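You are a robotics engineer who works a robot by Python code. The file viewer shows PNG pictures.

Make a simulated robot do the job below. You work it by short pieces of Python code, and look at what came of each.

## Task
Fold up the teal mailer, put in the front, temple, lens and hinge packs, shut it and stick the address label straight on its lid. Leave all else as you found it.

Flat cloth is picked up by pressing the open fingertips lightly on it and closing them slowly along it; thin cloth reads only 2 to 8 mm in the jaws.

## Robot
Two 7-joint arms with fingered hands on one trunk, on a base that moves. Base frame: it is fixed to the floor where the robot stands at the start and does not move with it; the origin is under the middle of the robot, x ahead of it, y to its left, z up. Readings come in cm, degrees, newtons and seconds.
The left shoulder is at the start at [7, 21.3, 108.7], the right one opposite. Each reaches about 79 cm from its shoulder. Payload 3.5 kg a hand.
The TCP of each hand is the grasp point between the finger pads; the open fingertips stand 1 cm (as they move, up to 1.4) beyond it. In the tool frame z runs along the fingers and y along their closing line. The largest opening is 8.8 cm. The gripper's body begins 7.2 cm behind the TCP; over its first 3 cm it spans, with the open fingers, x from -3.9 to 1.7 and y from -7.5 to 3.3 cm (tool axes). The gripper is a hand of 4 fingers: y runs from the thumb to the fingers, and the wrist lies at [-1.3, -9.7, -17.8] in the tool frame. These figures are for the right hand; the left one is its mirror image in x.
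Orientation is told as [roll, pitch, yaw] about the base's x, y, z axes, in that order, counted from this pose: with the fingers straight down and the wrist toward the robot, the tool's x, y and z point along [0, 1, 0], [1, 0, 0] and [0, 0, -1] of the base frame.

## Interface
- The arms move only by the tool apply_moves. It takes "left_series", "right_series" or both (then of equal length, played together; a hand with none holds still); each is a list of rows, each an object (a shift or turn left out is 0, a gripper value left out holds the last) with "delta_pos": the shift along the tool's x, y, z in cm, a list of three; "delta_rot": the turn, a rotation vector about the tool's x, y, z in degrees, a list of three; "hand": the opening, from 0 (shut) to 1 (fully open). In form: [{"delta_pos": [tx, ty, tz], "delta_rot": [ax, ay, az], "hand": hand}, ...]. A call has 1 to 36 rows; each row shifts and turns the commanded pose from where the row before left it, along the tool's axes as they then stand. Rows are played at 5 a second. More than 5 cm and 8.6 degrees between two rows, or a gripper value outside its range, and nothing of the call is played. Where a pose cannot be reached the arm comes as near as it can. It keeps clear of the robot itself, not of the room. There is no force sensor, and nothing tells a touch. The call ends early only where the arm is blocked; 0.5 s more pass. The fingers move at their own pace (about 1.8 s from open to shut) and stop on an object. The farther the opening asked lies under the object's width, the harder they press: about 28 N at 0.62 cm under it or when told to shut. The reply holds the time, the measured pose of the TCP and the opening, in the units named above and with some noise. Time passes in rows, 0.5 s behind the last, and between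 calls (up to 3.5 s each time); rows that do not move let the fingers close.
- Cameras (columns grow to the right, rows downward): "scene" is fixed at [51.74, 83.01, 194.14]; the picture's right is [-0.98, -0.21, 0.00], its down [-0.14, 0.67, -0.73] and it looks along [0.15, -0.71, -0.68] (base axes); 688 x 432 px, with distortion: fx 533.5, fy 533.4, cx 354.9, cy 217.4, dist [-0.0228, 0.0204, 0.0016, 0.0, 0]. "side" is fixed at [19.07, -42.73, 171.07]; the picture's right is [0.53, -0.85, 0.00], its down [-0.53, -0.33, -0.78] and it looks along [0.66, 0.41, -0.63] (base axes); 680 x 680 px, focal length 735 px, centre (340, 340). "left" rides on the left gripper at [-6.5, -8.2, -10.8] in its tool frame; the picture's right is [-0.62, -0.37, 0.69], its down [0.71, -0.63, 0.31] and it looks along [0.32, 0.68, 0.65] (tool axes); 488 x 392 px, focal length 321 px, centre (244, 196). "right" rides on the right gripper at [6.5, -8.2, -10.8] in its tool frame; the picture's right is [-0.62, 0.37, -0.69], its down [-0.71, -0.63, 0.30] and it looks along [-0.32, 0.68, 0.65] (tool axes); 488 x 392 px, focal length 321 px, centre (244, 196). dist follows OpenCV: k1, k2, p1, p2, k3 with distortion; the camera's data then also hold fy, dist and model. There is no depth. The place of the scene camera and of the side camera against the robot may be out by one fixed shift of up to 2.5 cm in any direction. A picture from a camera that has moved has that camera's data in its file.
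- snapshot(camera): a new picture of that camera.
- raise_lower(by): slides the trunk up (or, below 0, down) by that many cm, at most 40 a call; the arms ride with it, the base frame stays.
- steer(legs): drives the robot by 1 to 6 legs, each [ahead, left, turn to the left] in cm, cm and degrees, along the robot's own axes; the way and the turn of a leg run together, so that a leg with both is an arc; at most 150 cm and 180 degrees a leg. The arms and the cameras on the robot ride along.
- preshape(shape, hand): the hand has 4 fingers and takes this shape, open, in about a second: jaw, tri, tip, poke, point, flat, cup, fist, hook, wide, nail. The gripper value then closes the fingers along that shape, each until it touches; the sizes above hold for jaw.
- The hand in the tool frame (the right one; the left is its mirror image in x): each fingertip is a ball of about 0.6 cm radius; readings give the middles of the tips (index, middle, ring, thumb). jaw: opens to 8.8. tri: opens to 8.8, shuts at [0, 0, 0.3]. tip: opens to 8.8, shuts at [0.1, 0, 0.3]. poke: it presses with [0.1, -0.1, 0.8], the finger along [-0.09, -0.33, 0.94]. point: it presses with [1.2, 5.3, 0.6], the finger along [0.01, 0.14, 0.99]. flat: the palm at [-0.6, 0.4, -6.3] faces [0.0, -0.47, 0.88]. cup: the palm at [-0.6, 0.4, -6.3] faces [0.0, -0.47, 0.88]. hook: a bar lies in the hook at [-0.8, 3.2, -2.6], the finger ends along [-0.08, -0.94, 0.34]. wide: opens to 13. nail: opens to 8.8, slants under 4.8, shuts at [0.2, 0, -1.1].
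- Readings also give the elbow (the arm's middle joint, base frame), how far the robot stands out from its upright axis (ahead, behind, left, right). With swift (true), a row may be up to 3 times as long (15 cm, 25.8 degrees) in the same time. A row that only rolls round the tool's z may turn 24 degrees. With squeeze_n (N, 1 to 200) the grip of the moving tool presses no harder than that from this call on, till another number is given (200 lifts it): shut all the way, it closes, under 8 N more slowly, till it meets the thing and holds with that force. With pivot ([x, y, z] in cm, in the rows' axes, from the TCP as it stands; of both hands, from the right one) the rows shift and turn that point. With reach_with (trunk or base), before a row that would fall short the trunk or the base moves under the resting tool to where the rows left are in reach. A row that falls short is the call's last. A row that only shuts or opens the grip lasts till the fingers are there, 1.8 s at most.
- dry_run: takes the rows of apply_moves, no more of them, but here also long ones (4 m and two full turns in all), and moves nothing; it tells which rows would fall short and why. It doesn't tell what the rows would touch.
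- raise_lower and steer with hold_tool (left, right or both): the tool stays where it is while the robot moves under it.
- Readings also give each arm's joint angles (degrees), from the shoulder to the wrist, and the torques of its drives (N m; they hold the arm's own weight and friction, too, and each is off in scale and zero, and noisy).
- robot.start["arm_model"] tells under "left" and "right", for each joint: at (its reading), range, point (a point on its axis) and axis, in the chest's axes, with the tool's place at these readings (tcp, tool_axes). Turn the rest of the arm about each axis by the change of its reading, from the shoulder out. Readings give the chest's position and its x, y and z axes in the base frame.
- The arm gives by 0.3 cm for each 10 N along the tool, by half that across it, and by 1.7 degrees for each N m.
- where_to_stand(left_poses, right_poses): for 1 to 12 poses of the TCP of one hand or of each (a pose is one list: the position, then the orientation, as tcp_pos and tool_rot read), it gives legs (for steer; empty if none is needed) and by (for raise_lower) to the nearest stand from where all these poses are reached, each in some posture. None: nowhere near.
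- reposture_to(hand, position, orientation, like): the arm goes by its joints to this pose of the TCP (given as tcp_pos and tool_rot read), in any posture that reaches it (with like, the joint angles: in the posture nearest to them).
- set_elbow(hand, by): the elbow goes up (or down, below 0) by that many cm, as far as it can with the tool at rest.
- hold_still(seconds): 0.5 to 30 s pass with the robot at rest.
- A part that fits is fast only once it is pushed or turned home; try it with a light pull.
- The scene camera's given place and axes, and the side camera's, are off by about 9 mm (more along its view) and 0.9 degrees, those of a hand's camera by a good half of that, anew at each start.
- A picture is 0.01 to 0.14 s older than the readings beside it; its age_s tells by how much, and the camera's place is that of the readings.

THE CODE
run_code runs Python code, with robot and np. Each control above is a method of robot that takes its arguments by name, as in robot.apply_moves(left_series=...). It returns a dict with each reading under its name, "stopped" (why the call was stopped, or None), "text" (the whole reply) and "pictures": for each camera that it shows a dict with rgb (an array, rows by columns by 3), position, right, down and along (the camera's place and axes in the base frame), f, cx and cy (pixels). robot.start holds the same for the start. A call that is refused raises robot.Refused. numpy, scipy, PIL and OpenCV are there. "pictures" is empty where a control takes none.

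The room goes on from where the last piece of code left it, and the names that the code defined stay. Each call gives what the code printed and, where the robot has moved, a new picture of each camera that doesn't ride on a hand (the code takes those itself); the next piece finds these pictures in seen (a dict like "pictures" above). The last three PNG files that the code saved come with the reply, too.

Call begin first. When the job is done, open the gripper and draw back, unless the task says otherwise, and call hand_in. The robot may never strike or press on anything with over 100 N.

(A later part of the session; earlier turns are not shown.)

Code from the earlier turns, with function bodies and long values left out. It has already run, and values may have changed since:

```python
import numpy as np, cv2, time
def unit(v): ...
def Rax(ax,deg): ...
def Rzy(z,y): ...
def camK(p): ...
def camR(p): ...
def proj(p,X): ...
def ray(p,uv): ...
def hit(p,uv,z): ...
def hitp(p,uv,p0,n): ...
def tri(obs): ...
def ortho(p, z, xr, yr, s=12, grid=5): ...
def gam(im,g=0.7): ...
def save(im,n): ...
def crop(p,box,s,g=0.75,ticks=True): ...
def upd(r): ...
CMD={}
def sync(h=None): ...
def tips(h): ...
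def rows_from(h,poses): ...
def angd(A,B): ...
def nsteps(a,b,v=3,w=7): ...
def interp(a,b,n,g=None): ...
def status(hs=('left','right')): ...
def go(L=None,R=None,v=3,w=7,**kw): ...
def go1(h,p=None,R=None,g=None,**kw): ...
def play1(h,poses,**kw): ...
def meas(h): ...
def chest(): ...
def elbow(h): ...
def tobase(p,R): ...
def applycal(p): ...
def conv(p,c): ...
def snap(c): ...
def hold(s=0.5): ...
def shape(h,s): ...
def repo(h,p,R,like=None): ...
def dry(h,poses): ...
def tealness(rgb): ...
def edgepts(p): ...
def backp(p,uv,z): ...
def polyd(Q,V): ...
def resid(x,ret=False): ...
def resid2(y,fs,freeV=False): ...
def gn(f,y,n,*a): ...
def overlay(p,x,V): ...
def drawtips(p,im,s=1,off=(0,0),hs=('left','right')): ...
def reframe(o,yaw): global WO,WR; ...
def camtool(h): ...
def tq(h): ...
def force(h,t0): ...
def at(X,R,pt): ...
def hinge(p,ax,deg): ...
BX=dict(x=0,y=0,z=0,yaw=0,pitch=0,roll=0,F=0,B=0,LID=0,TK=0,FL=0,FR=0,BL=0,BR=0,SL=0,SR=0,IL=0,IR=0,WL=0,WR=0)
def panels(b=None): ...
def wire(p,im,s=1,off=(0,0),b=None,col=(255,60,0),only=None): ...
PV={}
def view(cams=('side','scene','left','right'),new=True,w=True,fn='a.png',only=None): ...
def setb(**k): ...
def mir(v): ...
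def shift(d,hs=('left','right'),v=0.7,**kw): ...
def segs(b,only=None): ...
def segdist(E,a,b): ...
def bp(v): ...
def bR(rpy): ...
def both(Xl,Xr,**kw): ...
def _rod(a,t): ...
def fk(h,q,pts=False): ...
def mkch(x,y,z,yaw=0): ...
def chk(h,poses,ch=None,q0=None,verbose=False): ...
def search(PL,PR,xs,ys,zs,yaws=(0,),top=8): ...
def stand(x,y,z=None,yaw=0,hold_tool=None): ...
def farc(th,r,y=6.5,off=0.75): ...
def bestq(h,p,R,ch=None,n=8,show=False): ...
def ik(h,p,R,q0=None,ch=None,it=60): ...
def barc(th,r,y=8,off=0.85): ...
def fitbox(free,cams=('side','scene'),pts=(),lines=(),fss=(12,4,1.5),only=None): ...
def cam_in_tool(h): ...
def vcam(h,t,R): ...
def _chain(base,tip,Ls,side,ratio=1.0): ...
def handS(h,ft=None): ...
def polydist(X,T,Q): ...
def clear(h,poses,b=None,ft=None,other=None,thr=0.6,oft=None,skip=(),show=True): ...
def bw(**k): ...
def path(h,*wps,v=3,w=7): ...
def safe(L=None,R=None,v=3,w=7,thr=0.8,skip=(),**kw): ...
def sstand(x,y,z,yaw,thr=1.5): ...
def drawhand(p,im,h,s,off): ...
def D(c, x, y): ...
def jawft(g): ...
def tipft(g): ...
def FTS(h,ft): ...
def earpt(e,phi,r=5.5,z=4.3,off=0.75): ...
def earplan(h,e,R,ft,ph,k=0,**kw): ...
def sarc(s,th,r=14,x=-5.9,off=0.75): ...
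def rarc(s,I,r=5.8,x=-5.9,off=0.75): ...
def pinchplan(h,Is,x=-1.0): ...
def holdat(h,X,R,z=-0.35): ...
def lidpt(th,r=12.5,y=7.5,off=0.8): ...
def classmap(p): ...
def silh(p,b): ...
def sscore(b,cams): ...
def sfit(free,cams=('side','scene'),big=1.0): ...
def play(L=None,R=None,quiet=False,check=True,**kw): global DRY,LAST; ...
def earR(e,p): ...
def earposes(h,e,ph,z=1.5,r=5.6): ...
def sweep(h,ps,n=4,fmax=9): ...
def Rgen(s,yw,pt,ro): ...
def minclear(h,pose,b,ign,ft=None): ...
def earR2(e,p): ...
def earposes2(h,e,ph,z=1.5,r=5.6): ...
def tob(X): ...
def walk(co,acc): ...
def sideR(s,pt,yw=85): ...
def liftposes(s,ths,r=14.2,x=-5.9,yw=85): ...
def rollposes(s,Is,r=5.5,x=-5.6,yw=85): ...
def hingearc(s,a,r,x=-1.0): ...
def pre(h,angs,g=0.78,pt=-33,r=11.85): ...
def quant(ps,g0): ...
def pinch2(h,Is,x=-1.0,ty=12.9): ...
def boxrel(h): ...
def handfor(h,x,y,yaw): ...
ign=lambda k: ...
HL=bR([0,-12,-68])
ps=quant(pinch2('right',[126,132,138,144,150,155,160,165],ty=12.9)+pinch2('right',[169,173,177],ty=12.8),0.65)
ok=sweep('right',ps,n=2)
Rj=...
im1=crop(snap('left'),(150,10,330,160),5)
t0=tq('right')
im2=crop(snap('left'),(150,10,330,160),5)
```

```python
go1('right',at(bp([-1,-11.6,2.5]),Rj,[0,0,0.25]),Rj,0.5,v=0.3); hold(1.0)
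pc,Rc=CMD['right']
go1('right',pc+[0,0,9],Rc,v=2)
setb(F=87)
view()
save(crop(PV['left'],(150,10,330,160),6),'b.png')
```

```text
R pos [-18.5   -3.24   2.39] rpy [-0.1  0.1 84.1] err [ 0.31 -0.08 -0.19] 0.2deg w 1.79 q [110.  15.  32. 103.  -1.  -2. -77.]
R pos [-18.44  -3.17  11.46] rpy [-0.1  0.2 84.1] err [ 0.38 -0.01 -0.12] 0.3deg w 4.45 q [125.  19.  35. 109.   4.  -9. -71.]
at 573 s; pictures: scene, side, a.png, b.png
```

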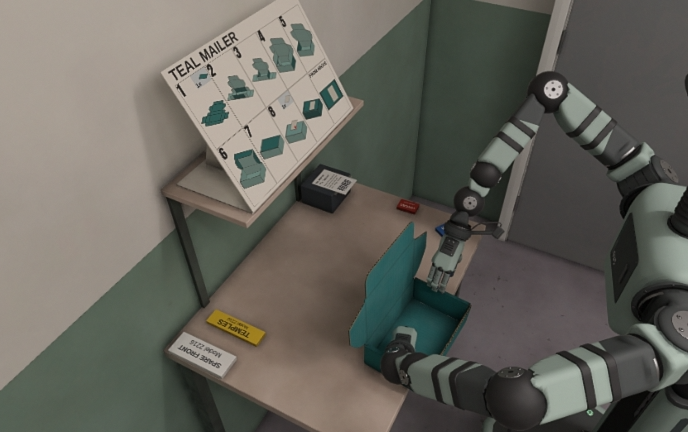

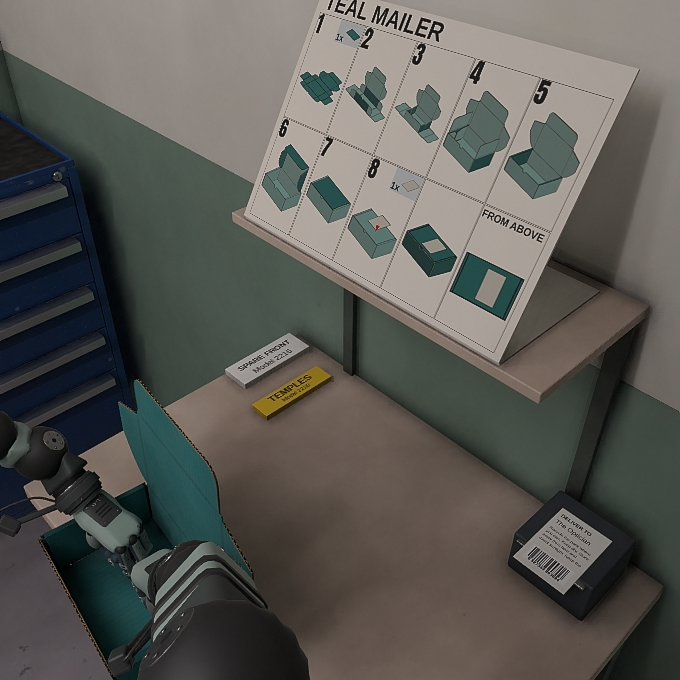

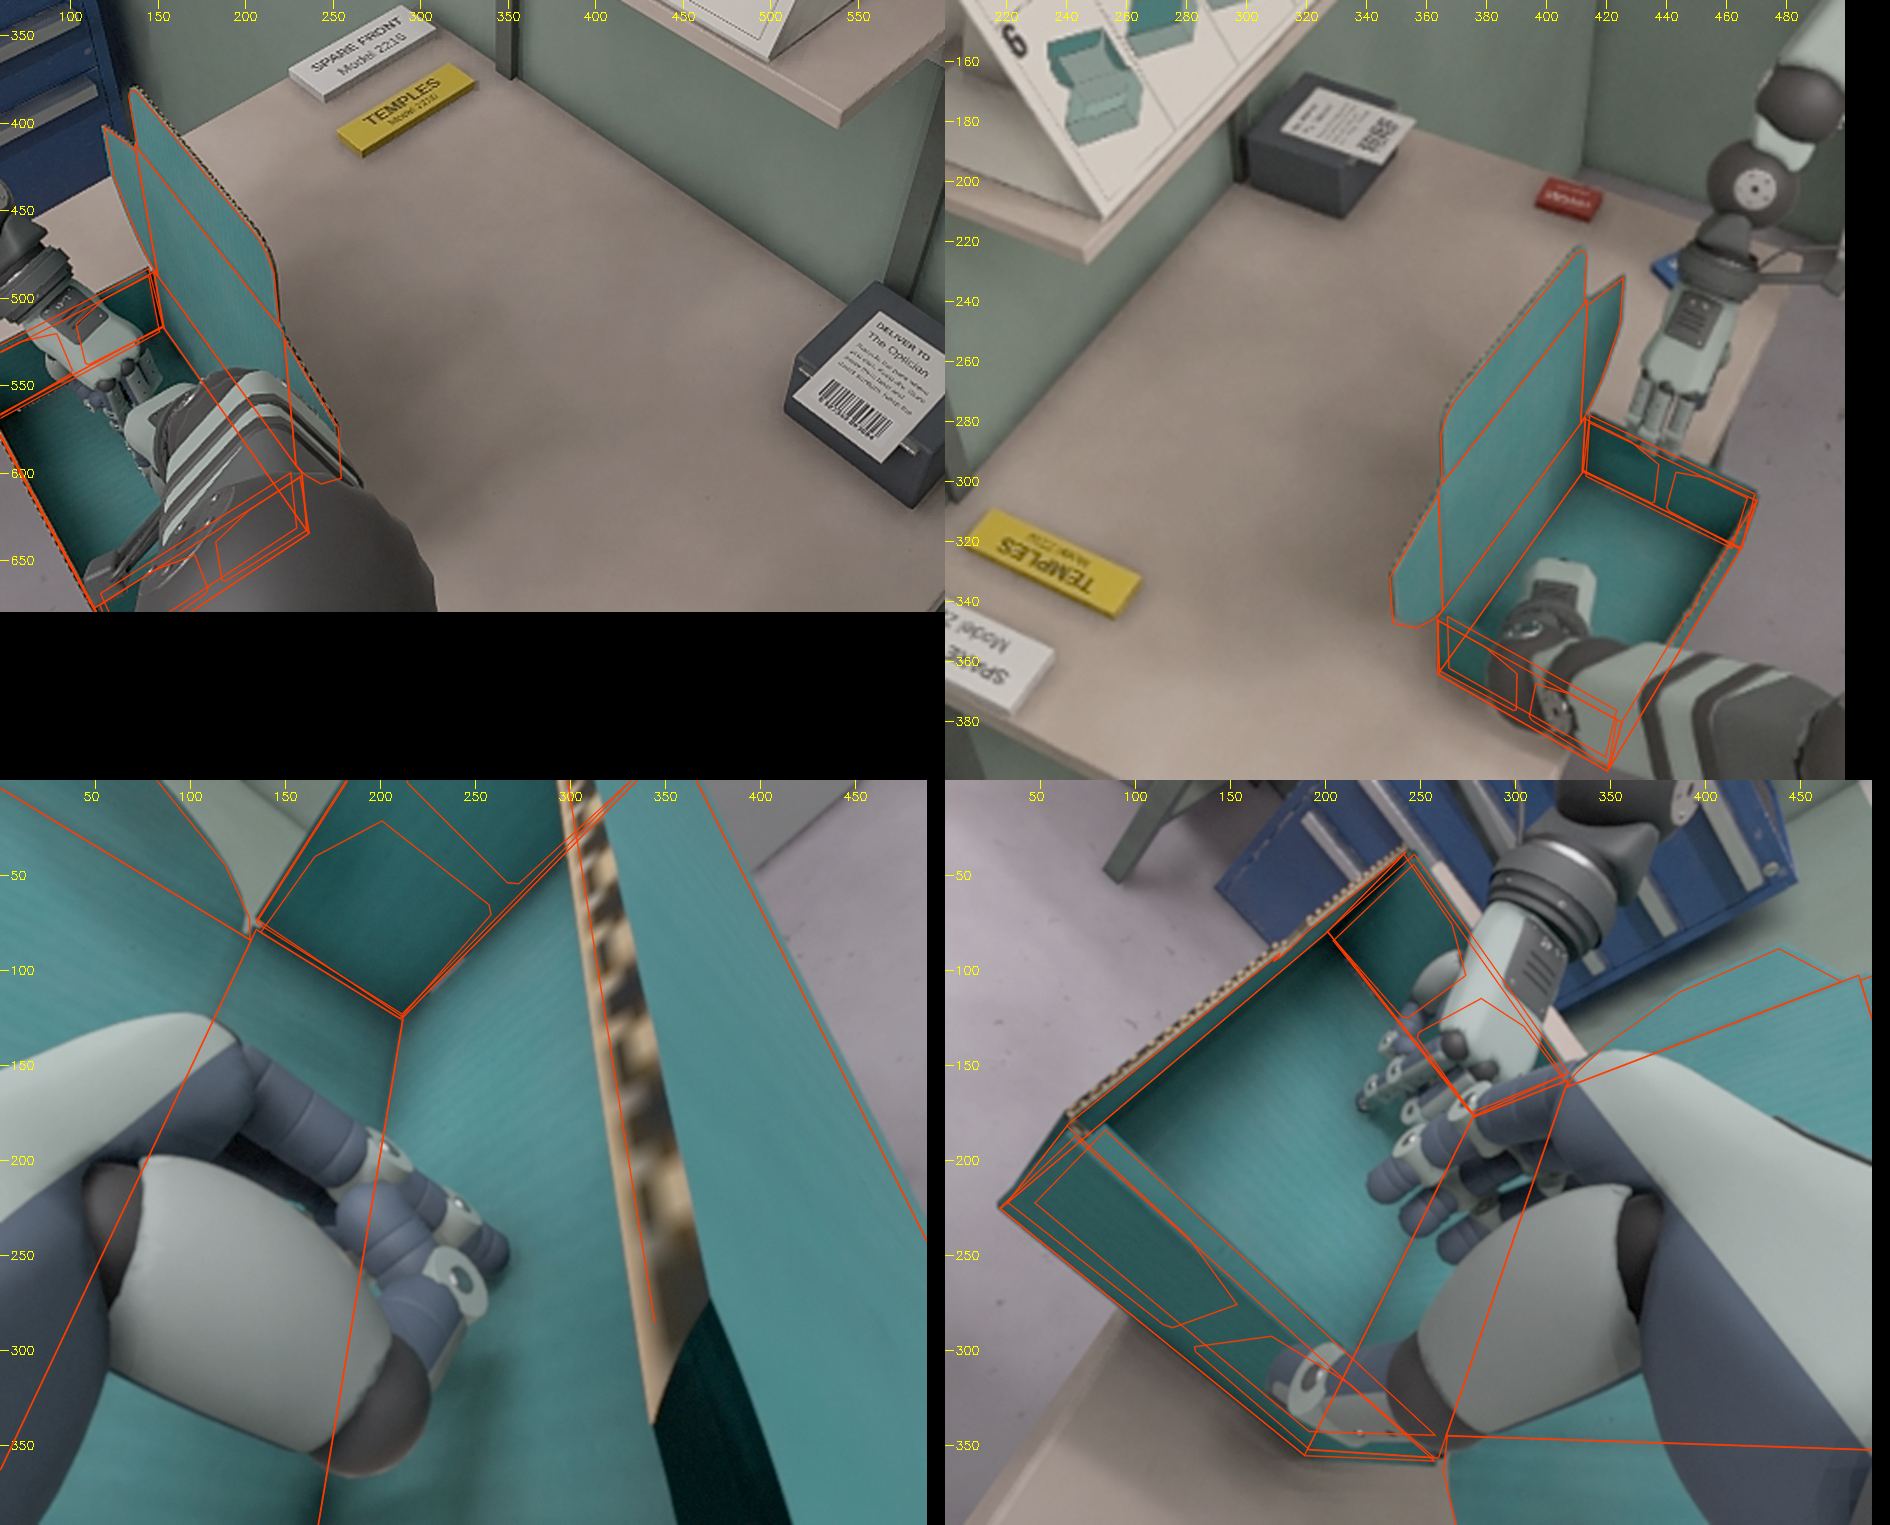

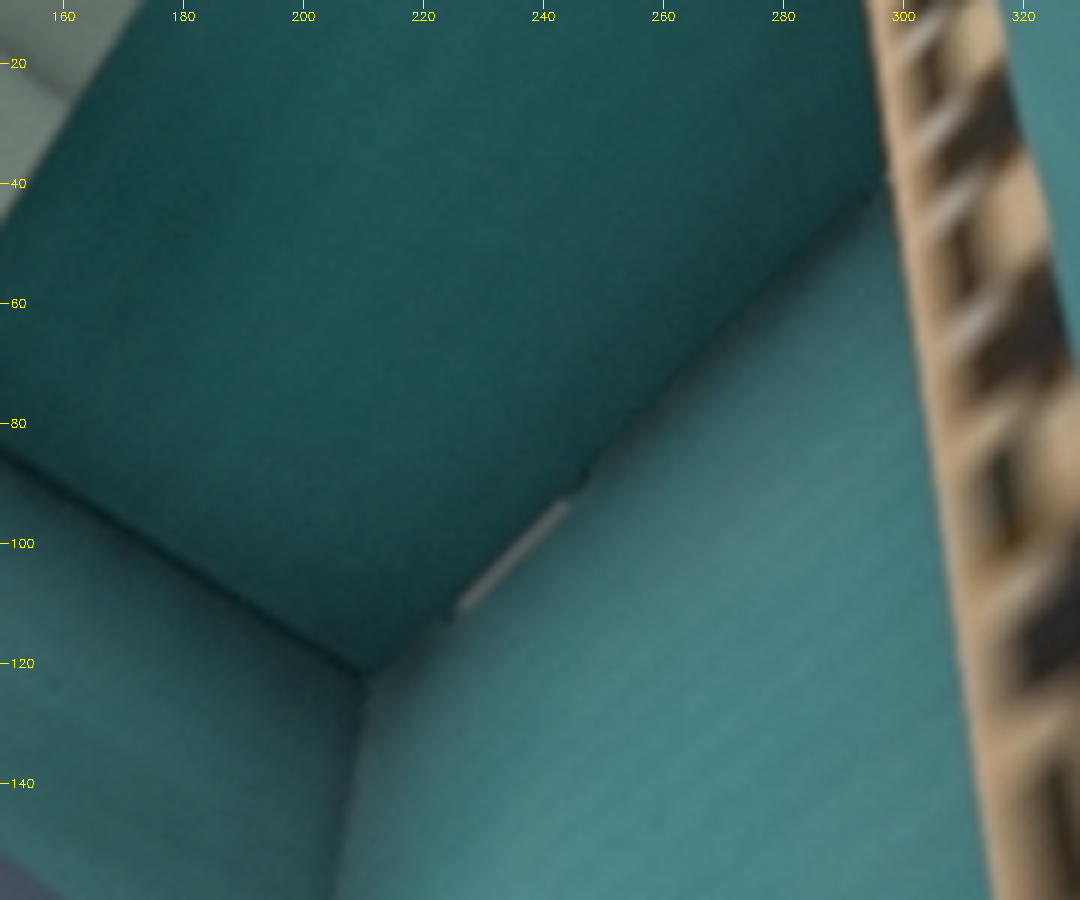

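```python
im0=crop(PV['left'],(205,70,265,130),10)
go1('right',at(bp([0.5,-11.45,9.2]),Rj,[0,0,0.3]),Rj,0.0,squeeze_n=10); hold(0.6)
t0=tq('right')
for z in(8.4,8.1,7.8,7.5,7.3):
    go1('right',at(bp([0.5,-11.45,z]),Rj,[0,0,0.3]),Rj,v=0.3,quiet=True)
    f_=force('right',t0); e_=meas('right')[0]-CMD['right'][0]; print(z,f_,e_)
    if f_[2]>11 or e_[2]>0.45: break
im1=crop(snap('left'),(205,70,265,130),10)
go1('right',CMD['right'][0]+[0,0,3],Rj,v=1)
im2=crop(snap('left'),(205,70,265,130),10)
save(np.hstack([np.array(i) for i in(im0,im1,im2)]),'b.png')
```

```text
R pos [-16.88  -3.08   9.23] rpy [-0.1  0.2 84.1] err [ 0.43  0.08 -0.1 ] 0.3deg w 3.0 q [120.  17.  34. 104.   3. -10. -73.]
8.4 [ 0.5  -0.7   1.03] [ 0.3  -0.12 -0.06]
8.1 [0.38 0.28 3.57] [0.19 0.16 0.11]
7.8 [-2.15 -3.36 13.91] [0.33 0.2  0.41]
R pos [-17.05  -3.13  10.79] rpy [-0.1  0.4 84. ] err [ 0.26  0.03 -0.14] 0.5deg w 0.0 q [123.  18.  34. 105.   3. -11. -72.]
at 580 s; pictures: scene, side, b.png
```

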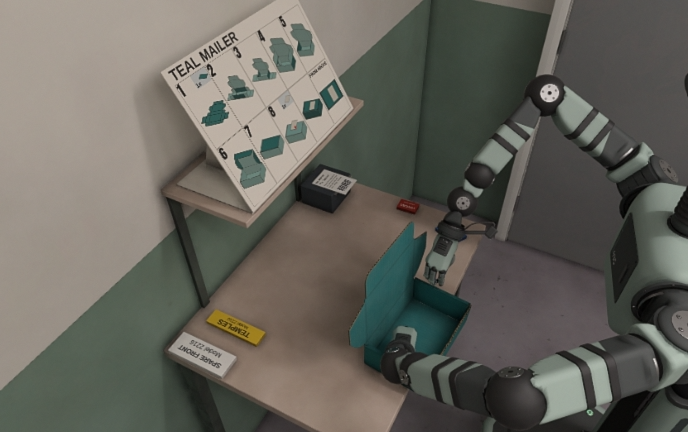

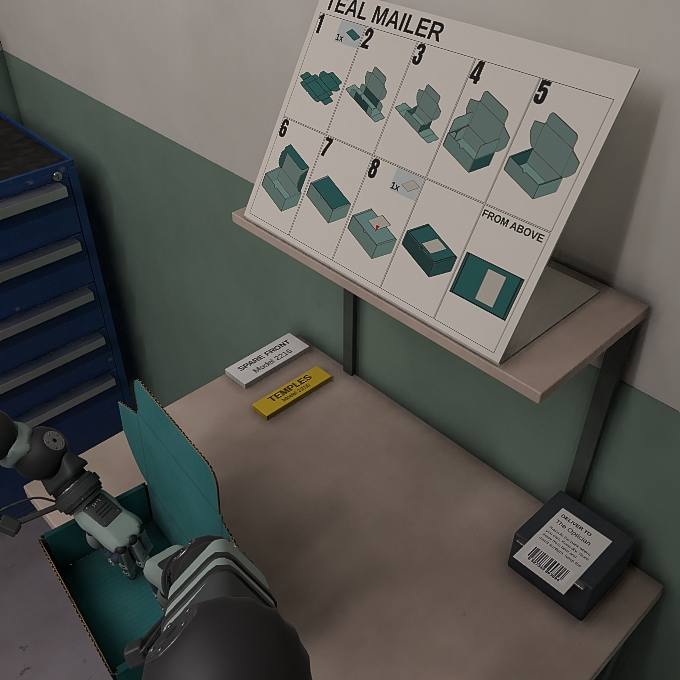

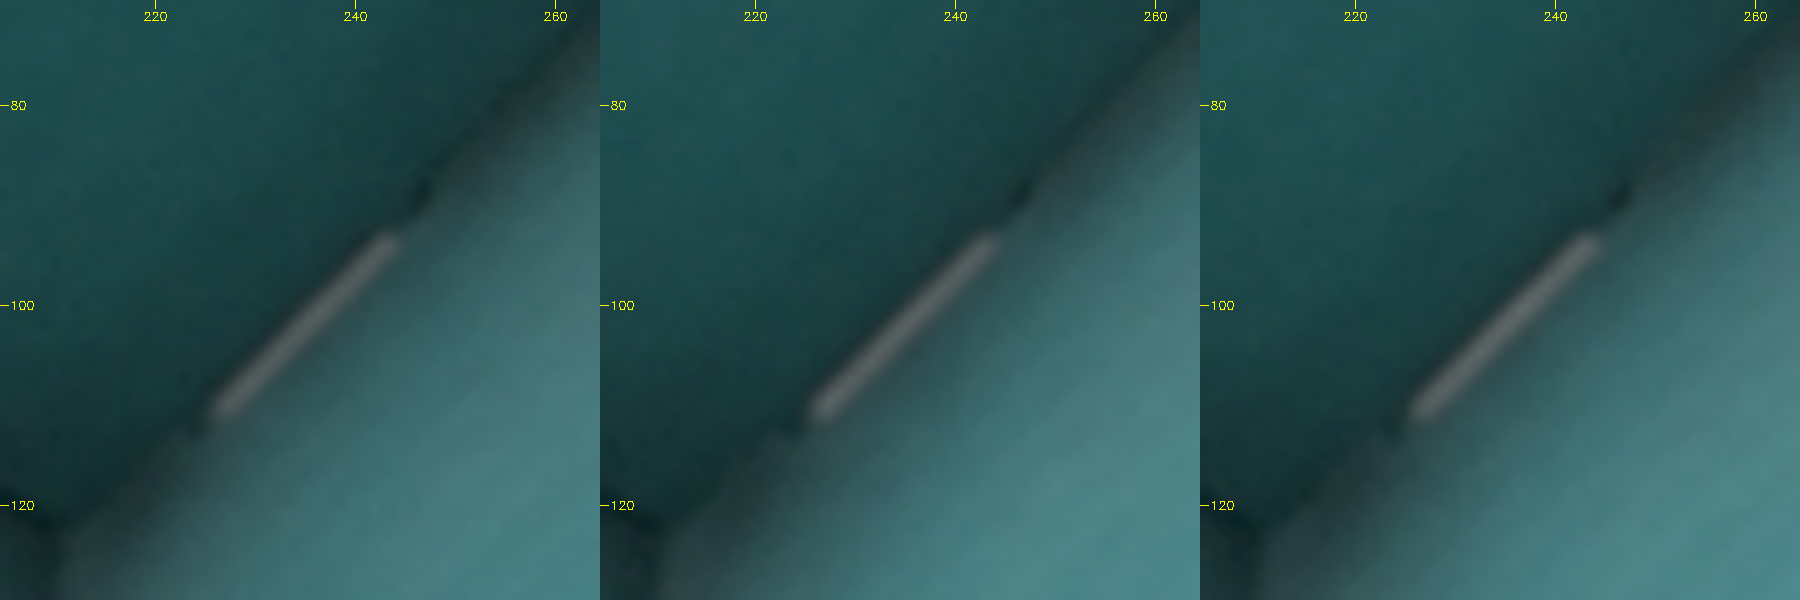

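```python
safe(R=[(bp([-3,-20,15]),bR([0,-10,80]),None)])
go1('left',CMD['left'][0]+[0,0,3],HL,v=1,quiet=True)
Rv=bR([0,-10,-88])
safe(L=[(bp([2,-4.5,3.5]),Rv,None)],v=2,thr=0.7)
pL_=snap('left')
safe(L=[(bp([1,0,12]),Rv,None),(bp([-3,20,15]),bR([0,-10,-80]),None)],thr=0.7)
Rv=bR([0,-10,88])
safe(R=[(bp([1,0,12]),Rv,None),(bp([2,4.5,3.5]),Rv,None)],v=2,thr=0.7)
pR_=snap('right')
def wallview(p,s,sc=60):
    xs=np.arange(-7.5,7.5,1/sc); zs=np.arange(2.0,-1.5,-1/sc)
    X,Z=np.meshgrid(xs,zs); P=np.stack([X,np.full_like(X,s*11.0),Z],-1).reshape(-1,3)
    Pw=P@Rax([0,0,1],BX['yaw']).T+[BX['x'],BX['y'],0]
    uv=proj(p,Pw).reshape(len(zs),len(xs),2).astype(np.float32)
    im=cv2.remap(p['rgb'],uv[...,0],uv[...,1],cv2.INTER_CUBIC)
    return (255*(im/255.)**0.55).astype(np.uint8)
save(np.vstack([wallview(pL_,-1,110),wallview(pR_,1,110)]),'b.png')
save(np.hstack([np.array(crop(pL_,(0,0,488,392),1.9)),np.array(crop(pR_,(0,0,488,392),1.9))]),'a.png')
```

```text
R pos [-21.3  -11.41  14.74] rpy [-0.2 -9.6 74. ] err [ 0.35 -0.1  -0.09] 0.5deg w 0.0 q [136.  42.  25. 130.   1.   1. -78.]
L pos [-15.2    3.51   3.31] rpy [ -0.1 -10.  -93.9] err [-0.09 -0.09 -0.02] 0.2deg w 0.0 q [  96.   21.   47.   73.    8.  -47. -115.]
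L pos [-17.4   28.77  14.93] rpy [ -0.2 -10.1 -85.8] err [0.22 0.29 0.1 ] 0.2deg w 0.0 q [ 115.   42.   31.   64.   10.  -76. -123.]
R pos [-13.86  12.76   3.45] rpy [ 0.1 -9.5 82.3] err [0.35 0.2  0.12] 0.5deg w 0.0 q [ 99.  -2.  41.  72.  -3.  -8. -68.]
at 597 s; pictures: scene, side, b.png, a.png
```

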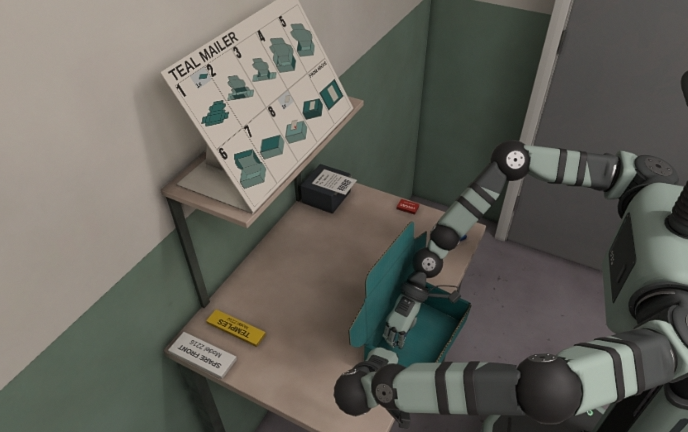

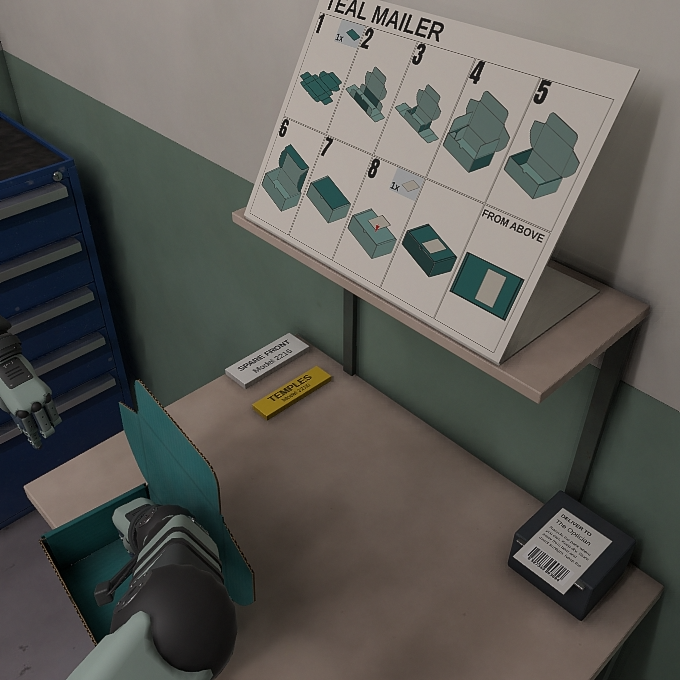

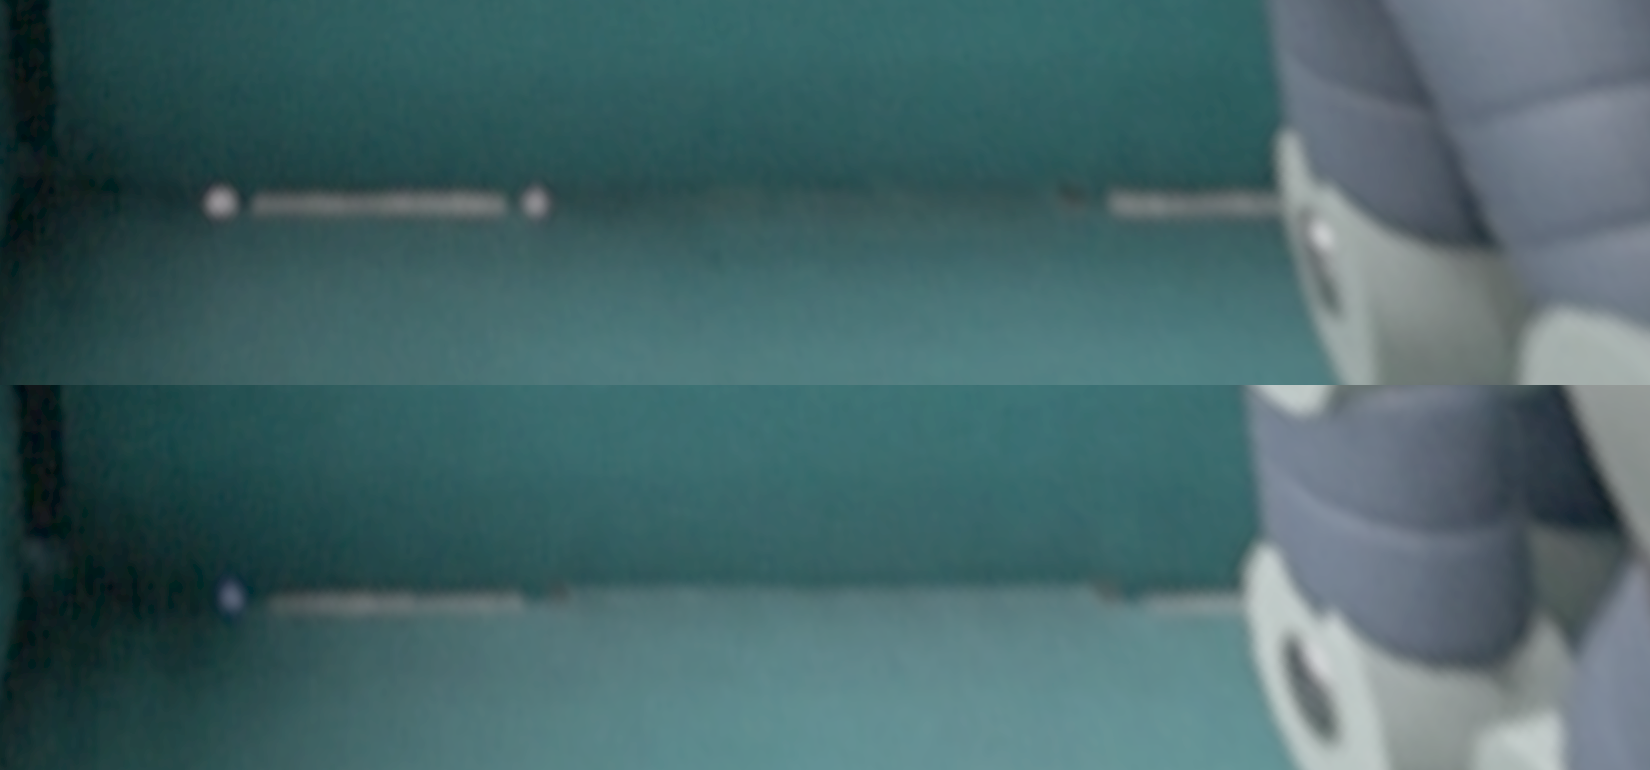

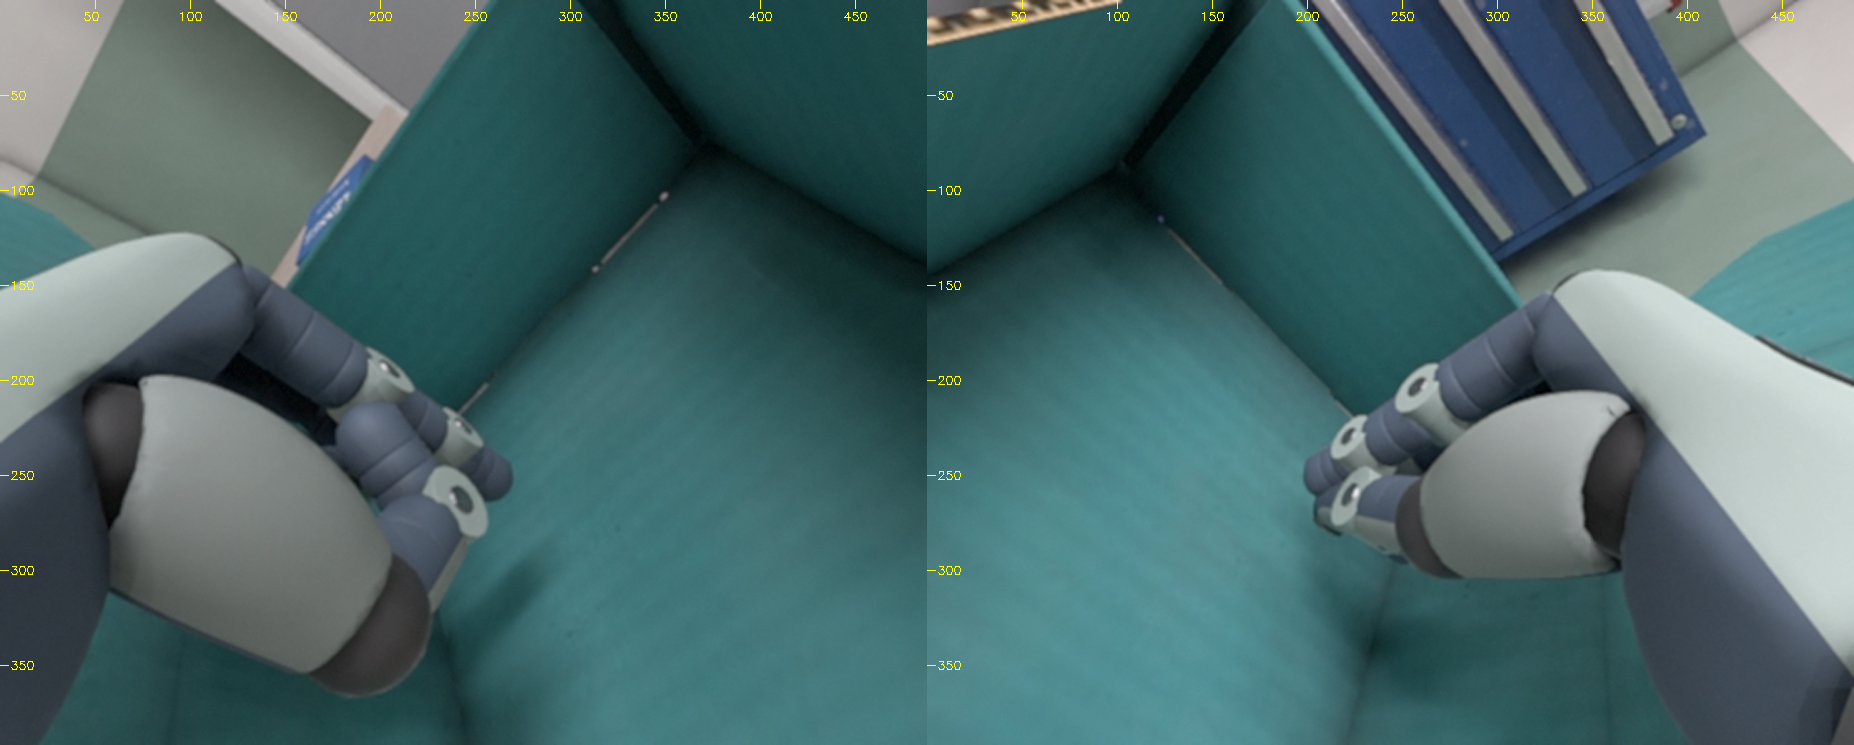

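```python
view(fn='b.png',cams=('side','scene')); 
safe(R=[(bp([0,2,5]),bR([0,-10,85]),None),(bp([-1,-2,12]),bR([0,-10,85]),None),(bp([-2,-11.5,12]),bR([0,0,90]),None)],thr=0.7)
view(); sfit(['x','y','yaw','B','LID','WR','WL','TK'],big=0.5); view(new=False)
N_,C_,r_=handS('right'); 
for n_,c_,rr_ in zip(N_,C_,r_): print(n_,np.round(c_,1),round(float(rr_),1),end=' | ')
```

```text
R pos [-19.49  -2.76  11.48] rpy [-0.2  0.3 84.1] err [ 0.3   0.2  -0.35] 0.4deg w 0.0 q [126.  18.  35. 112.   4.  -7. -70.]
{'x': -16.29, 'y': 8.28, 'yaw': -5.78, 'B': 88.2, 'LID': 0.45, 'WR': 1.5, 'WL': 3.55, 'TK': -1.7}
index [ 0.8  2.7 -6.4] 0.8 | index [ 0.8  2.4 -5.2] 0.8 | index [ 0.7  2.1 -4. ] 0.7 | index [ 0.7  1.8 -2.8] 0.7 | index [ 0.7  1.8 -2.8] 0.7 | index [ 0.6  1.4 -1.8] 0.7 | index [ 0.6  0.9 -0.8] 0.7 | indextip [0.5 0.2 0.3] 0.6 | middle [-0.9  2.7 -6.4] 0.8 | middle [-0.9  2.7 -5.1] 0.8 | middle [-0.9  2.8 -3.7] 0.7 | middle [-0.9  2.8 -2.4] 0.7 | middle [-0.9  2.8 -2.4] 0.7 | middle [-0.9  2.2 -1.3] 0.7 | middle [-0.9  1.6 -0.3] 0.7 | middletip [-0.9  0.4  0.4] 0.6 | ring [-2.6  2.7 -6.4] 0.8 | ring [-2.5  2.6 -5.2] 0.8 | ring [-2.5  2.5 -3.9] 0.7 | ring [-2.4  2.3 -2.7] 0.7 | ring [-2.4  2.3 -2.7] 0.7 | ring [-2.4  1.8 -1.7] 0.7 | ring [-2.3  1.2 -0.8] 0.7 | ringtip [-2.3  0.2 -0. ] 0.6 | thumbbase [ 0.5 -2.3 -7.3] 1.4 | thumbbase [ 0.4 -2.4 -5.6] 1.2 | thumbbase [ 0.2 -2.4 -3.9] 1.0 | thumb [ 0.2 -2.4 -3.9] 0.8 | thumb [ 0.1 -2.1 -2.5] 0.8 | thumb [-0.  -1.8 -1.1] 0.8 | thumb [-0.  -1.8 -1.1] 0.8 | thumb [-0.1 -1.  -0.5] 0.7 | thumbtip [-0.2 -0.2  0.2] 0.6 | palm [ 0.2  1.5 -7.6] 1.6 | palm [ 0.2  0.2 -8.4] 1.6 | palm [ 0.2 -1.  -9.3] 1.6 | palm [  0.2  -2.2 -10.2] 1.6 | palm [  0.2  -3.5 -11. ] 1.6 | palm [-1.1  1.5 -7.6] 1.6 | palm [-1.1  0.2 -8.4] 1.6 | palm [-1.1 -1.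  -9.3] 1.6 | palm [ -1.1  -2.2 -10.2] 1.6 | palm [ -1.1  -3.5 -11. ] 1.6 | palm [-2.4  1.5 -7.6] 1.6 | palm [-2.4  0.2 -8.4] 1.6 | palm [-2.4 -1.  -9.3] 1.6 | palm [ -2.4  -2.2 -10.2] 1.6 | palm [ -2.4  -3.5 -11. ] 1.6 | flange [ -1.3  -6.2 -13.1] 3.5 | wrist [ -1.3  -9.7 -17.8] 4.2 | cam [  6.7  -9.  -11.6] 1.9 | bracket [  2.  -7. -13.] 1.0 | bracket [  4.   -8.  -12.5] 1.0 | bracket [  6.  -9. -12.] 1.0 |
at 606 s; pictures: scene, side, b.png, a.png
```

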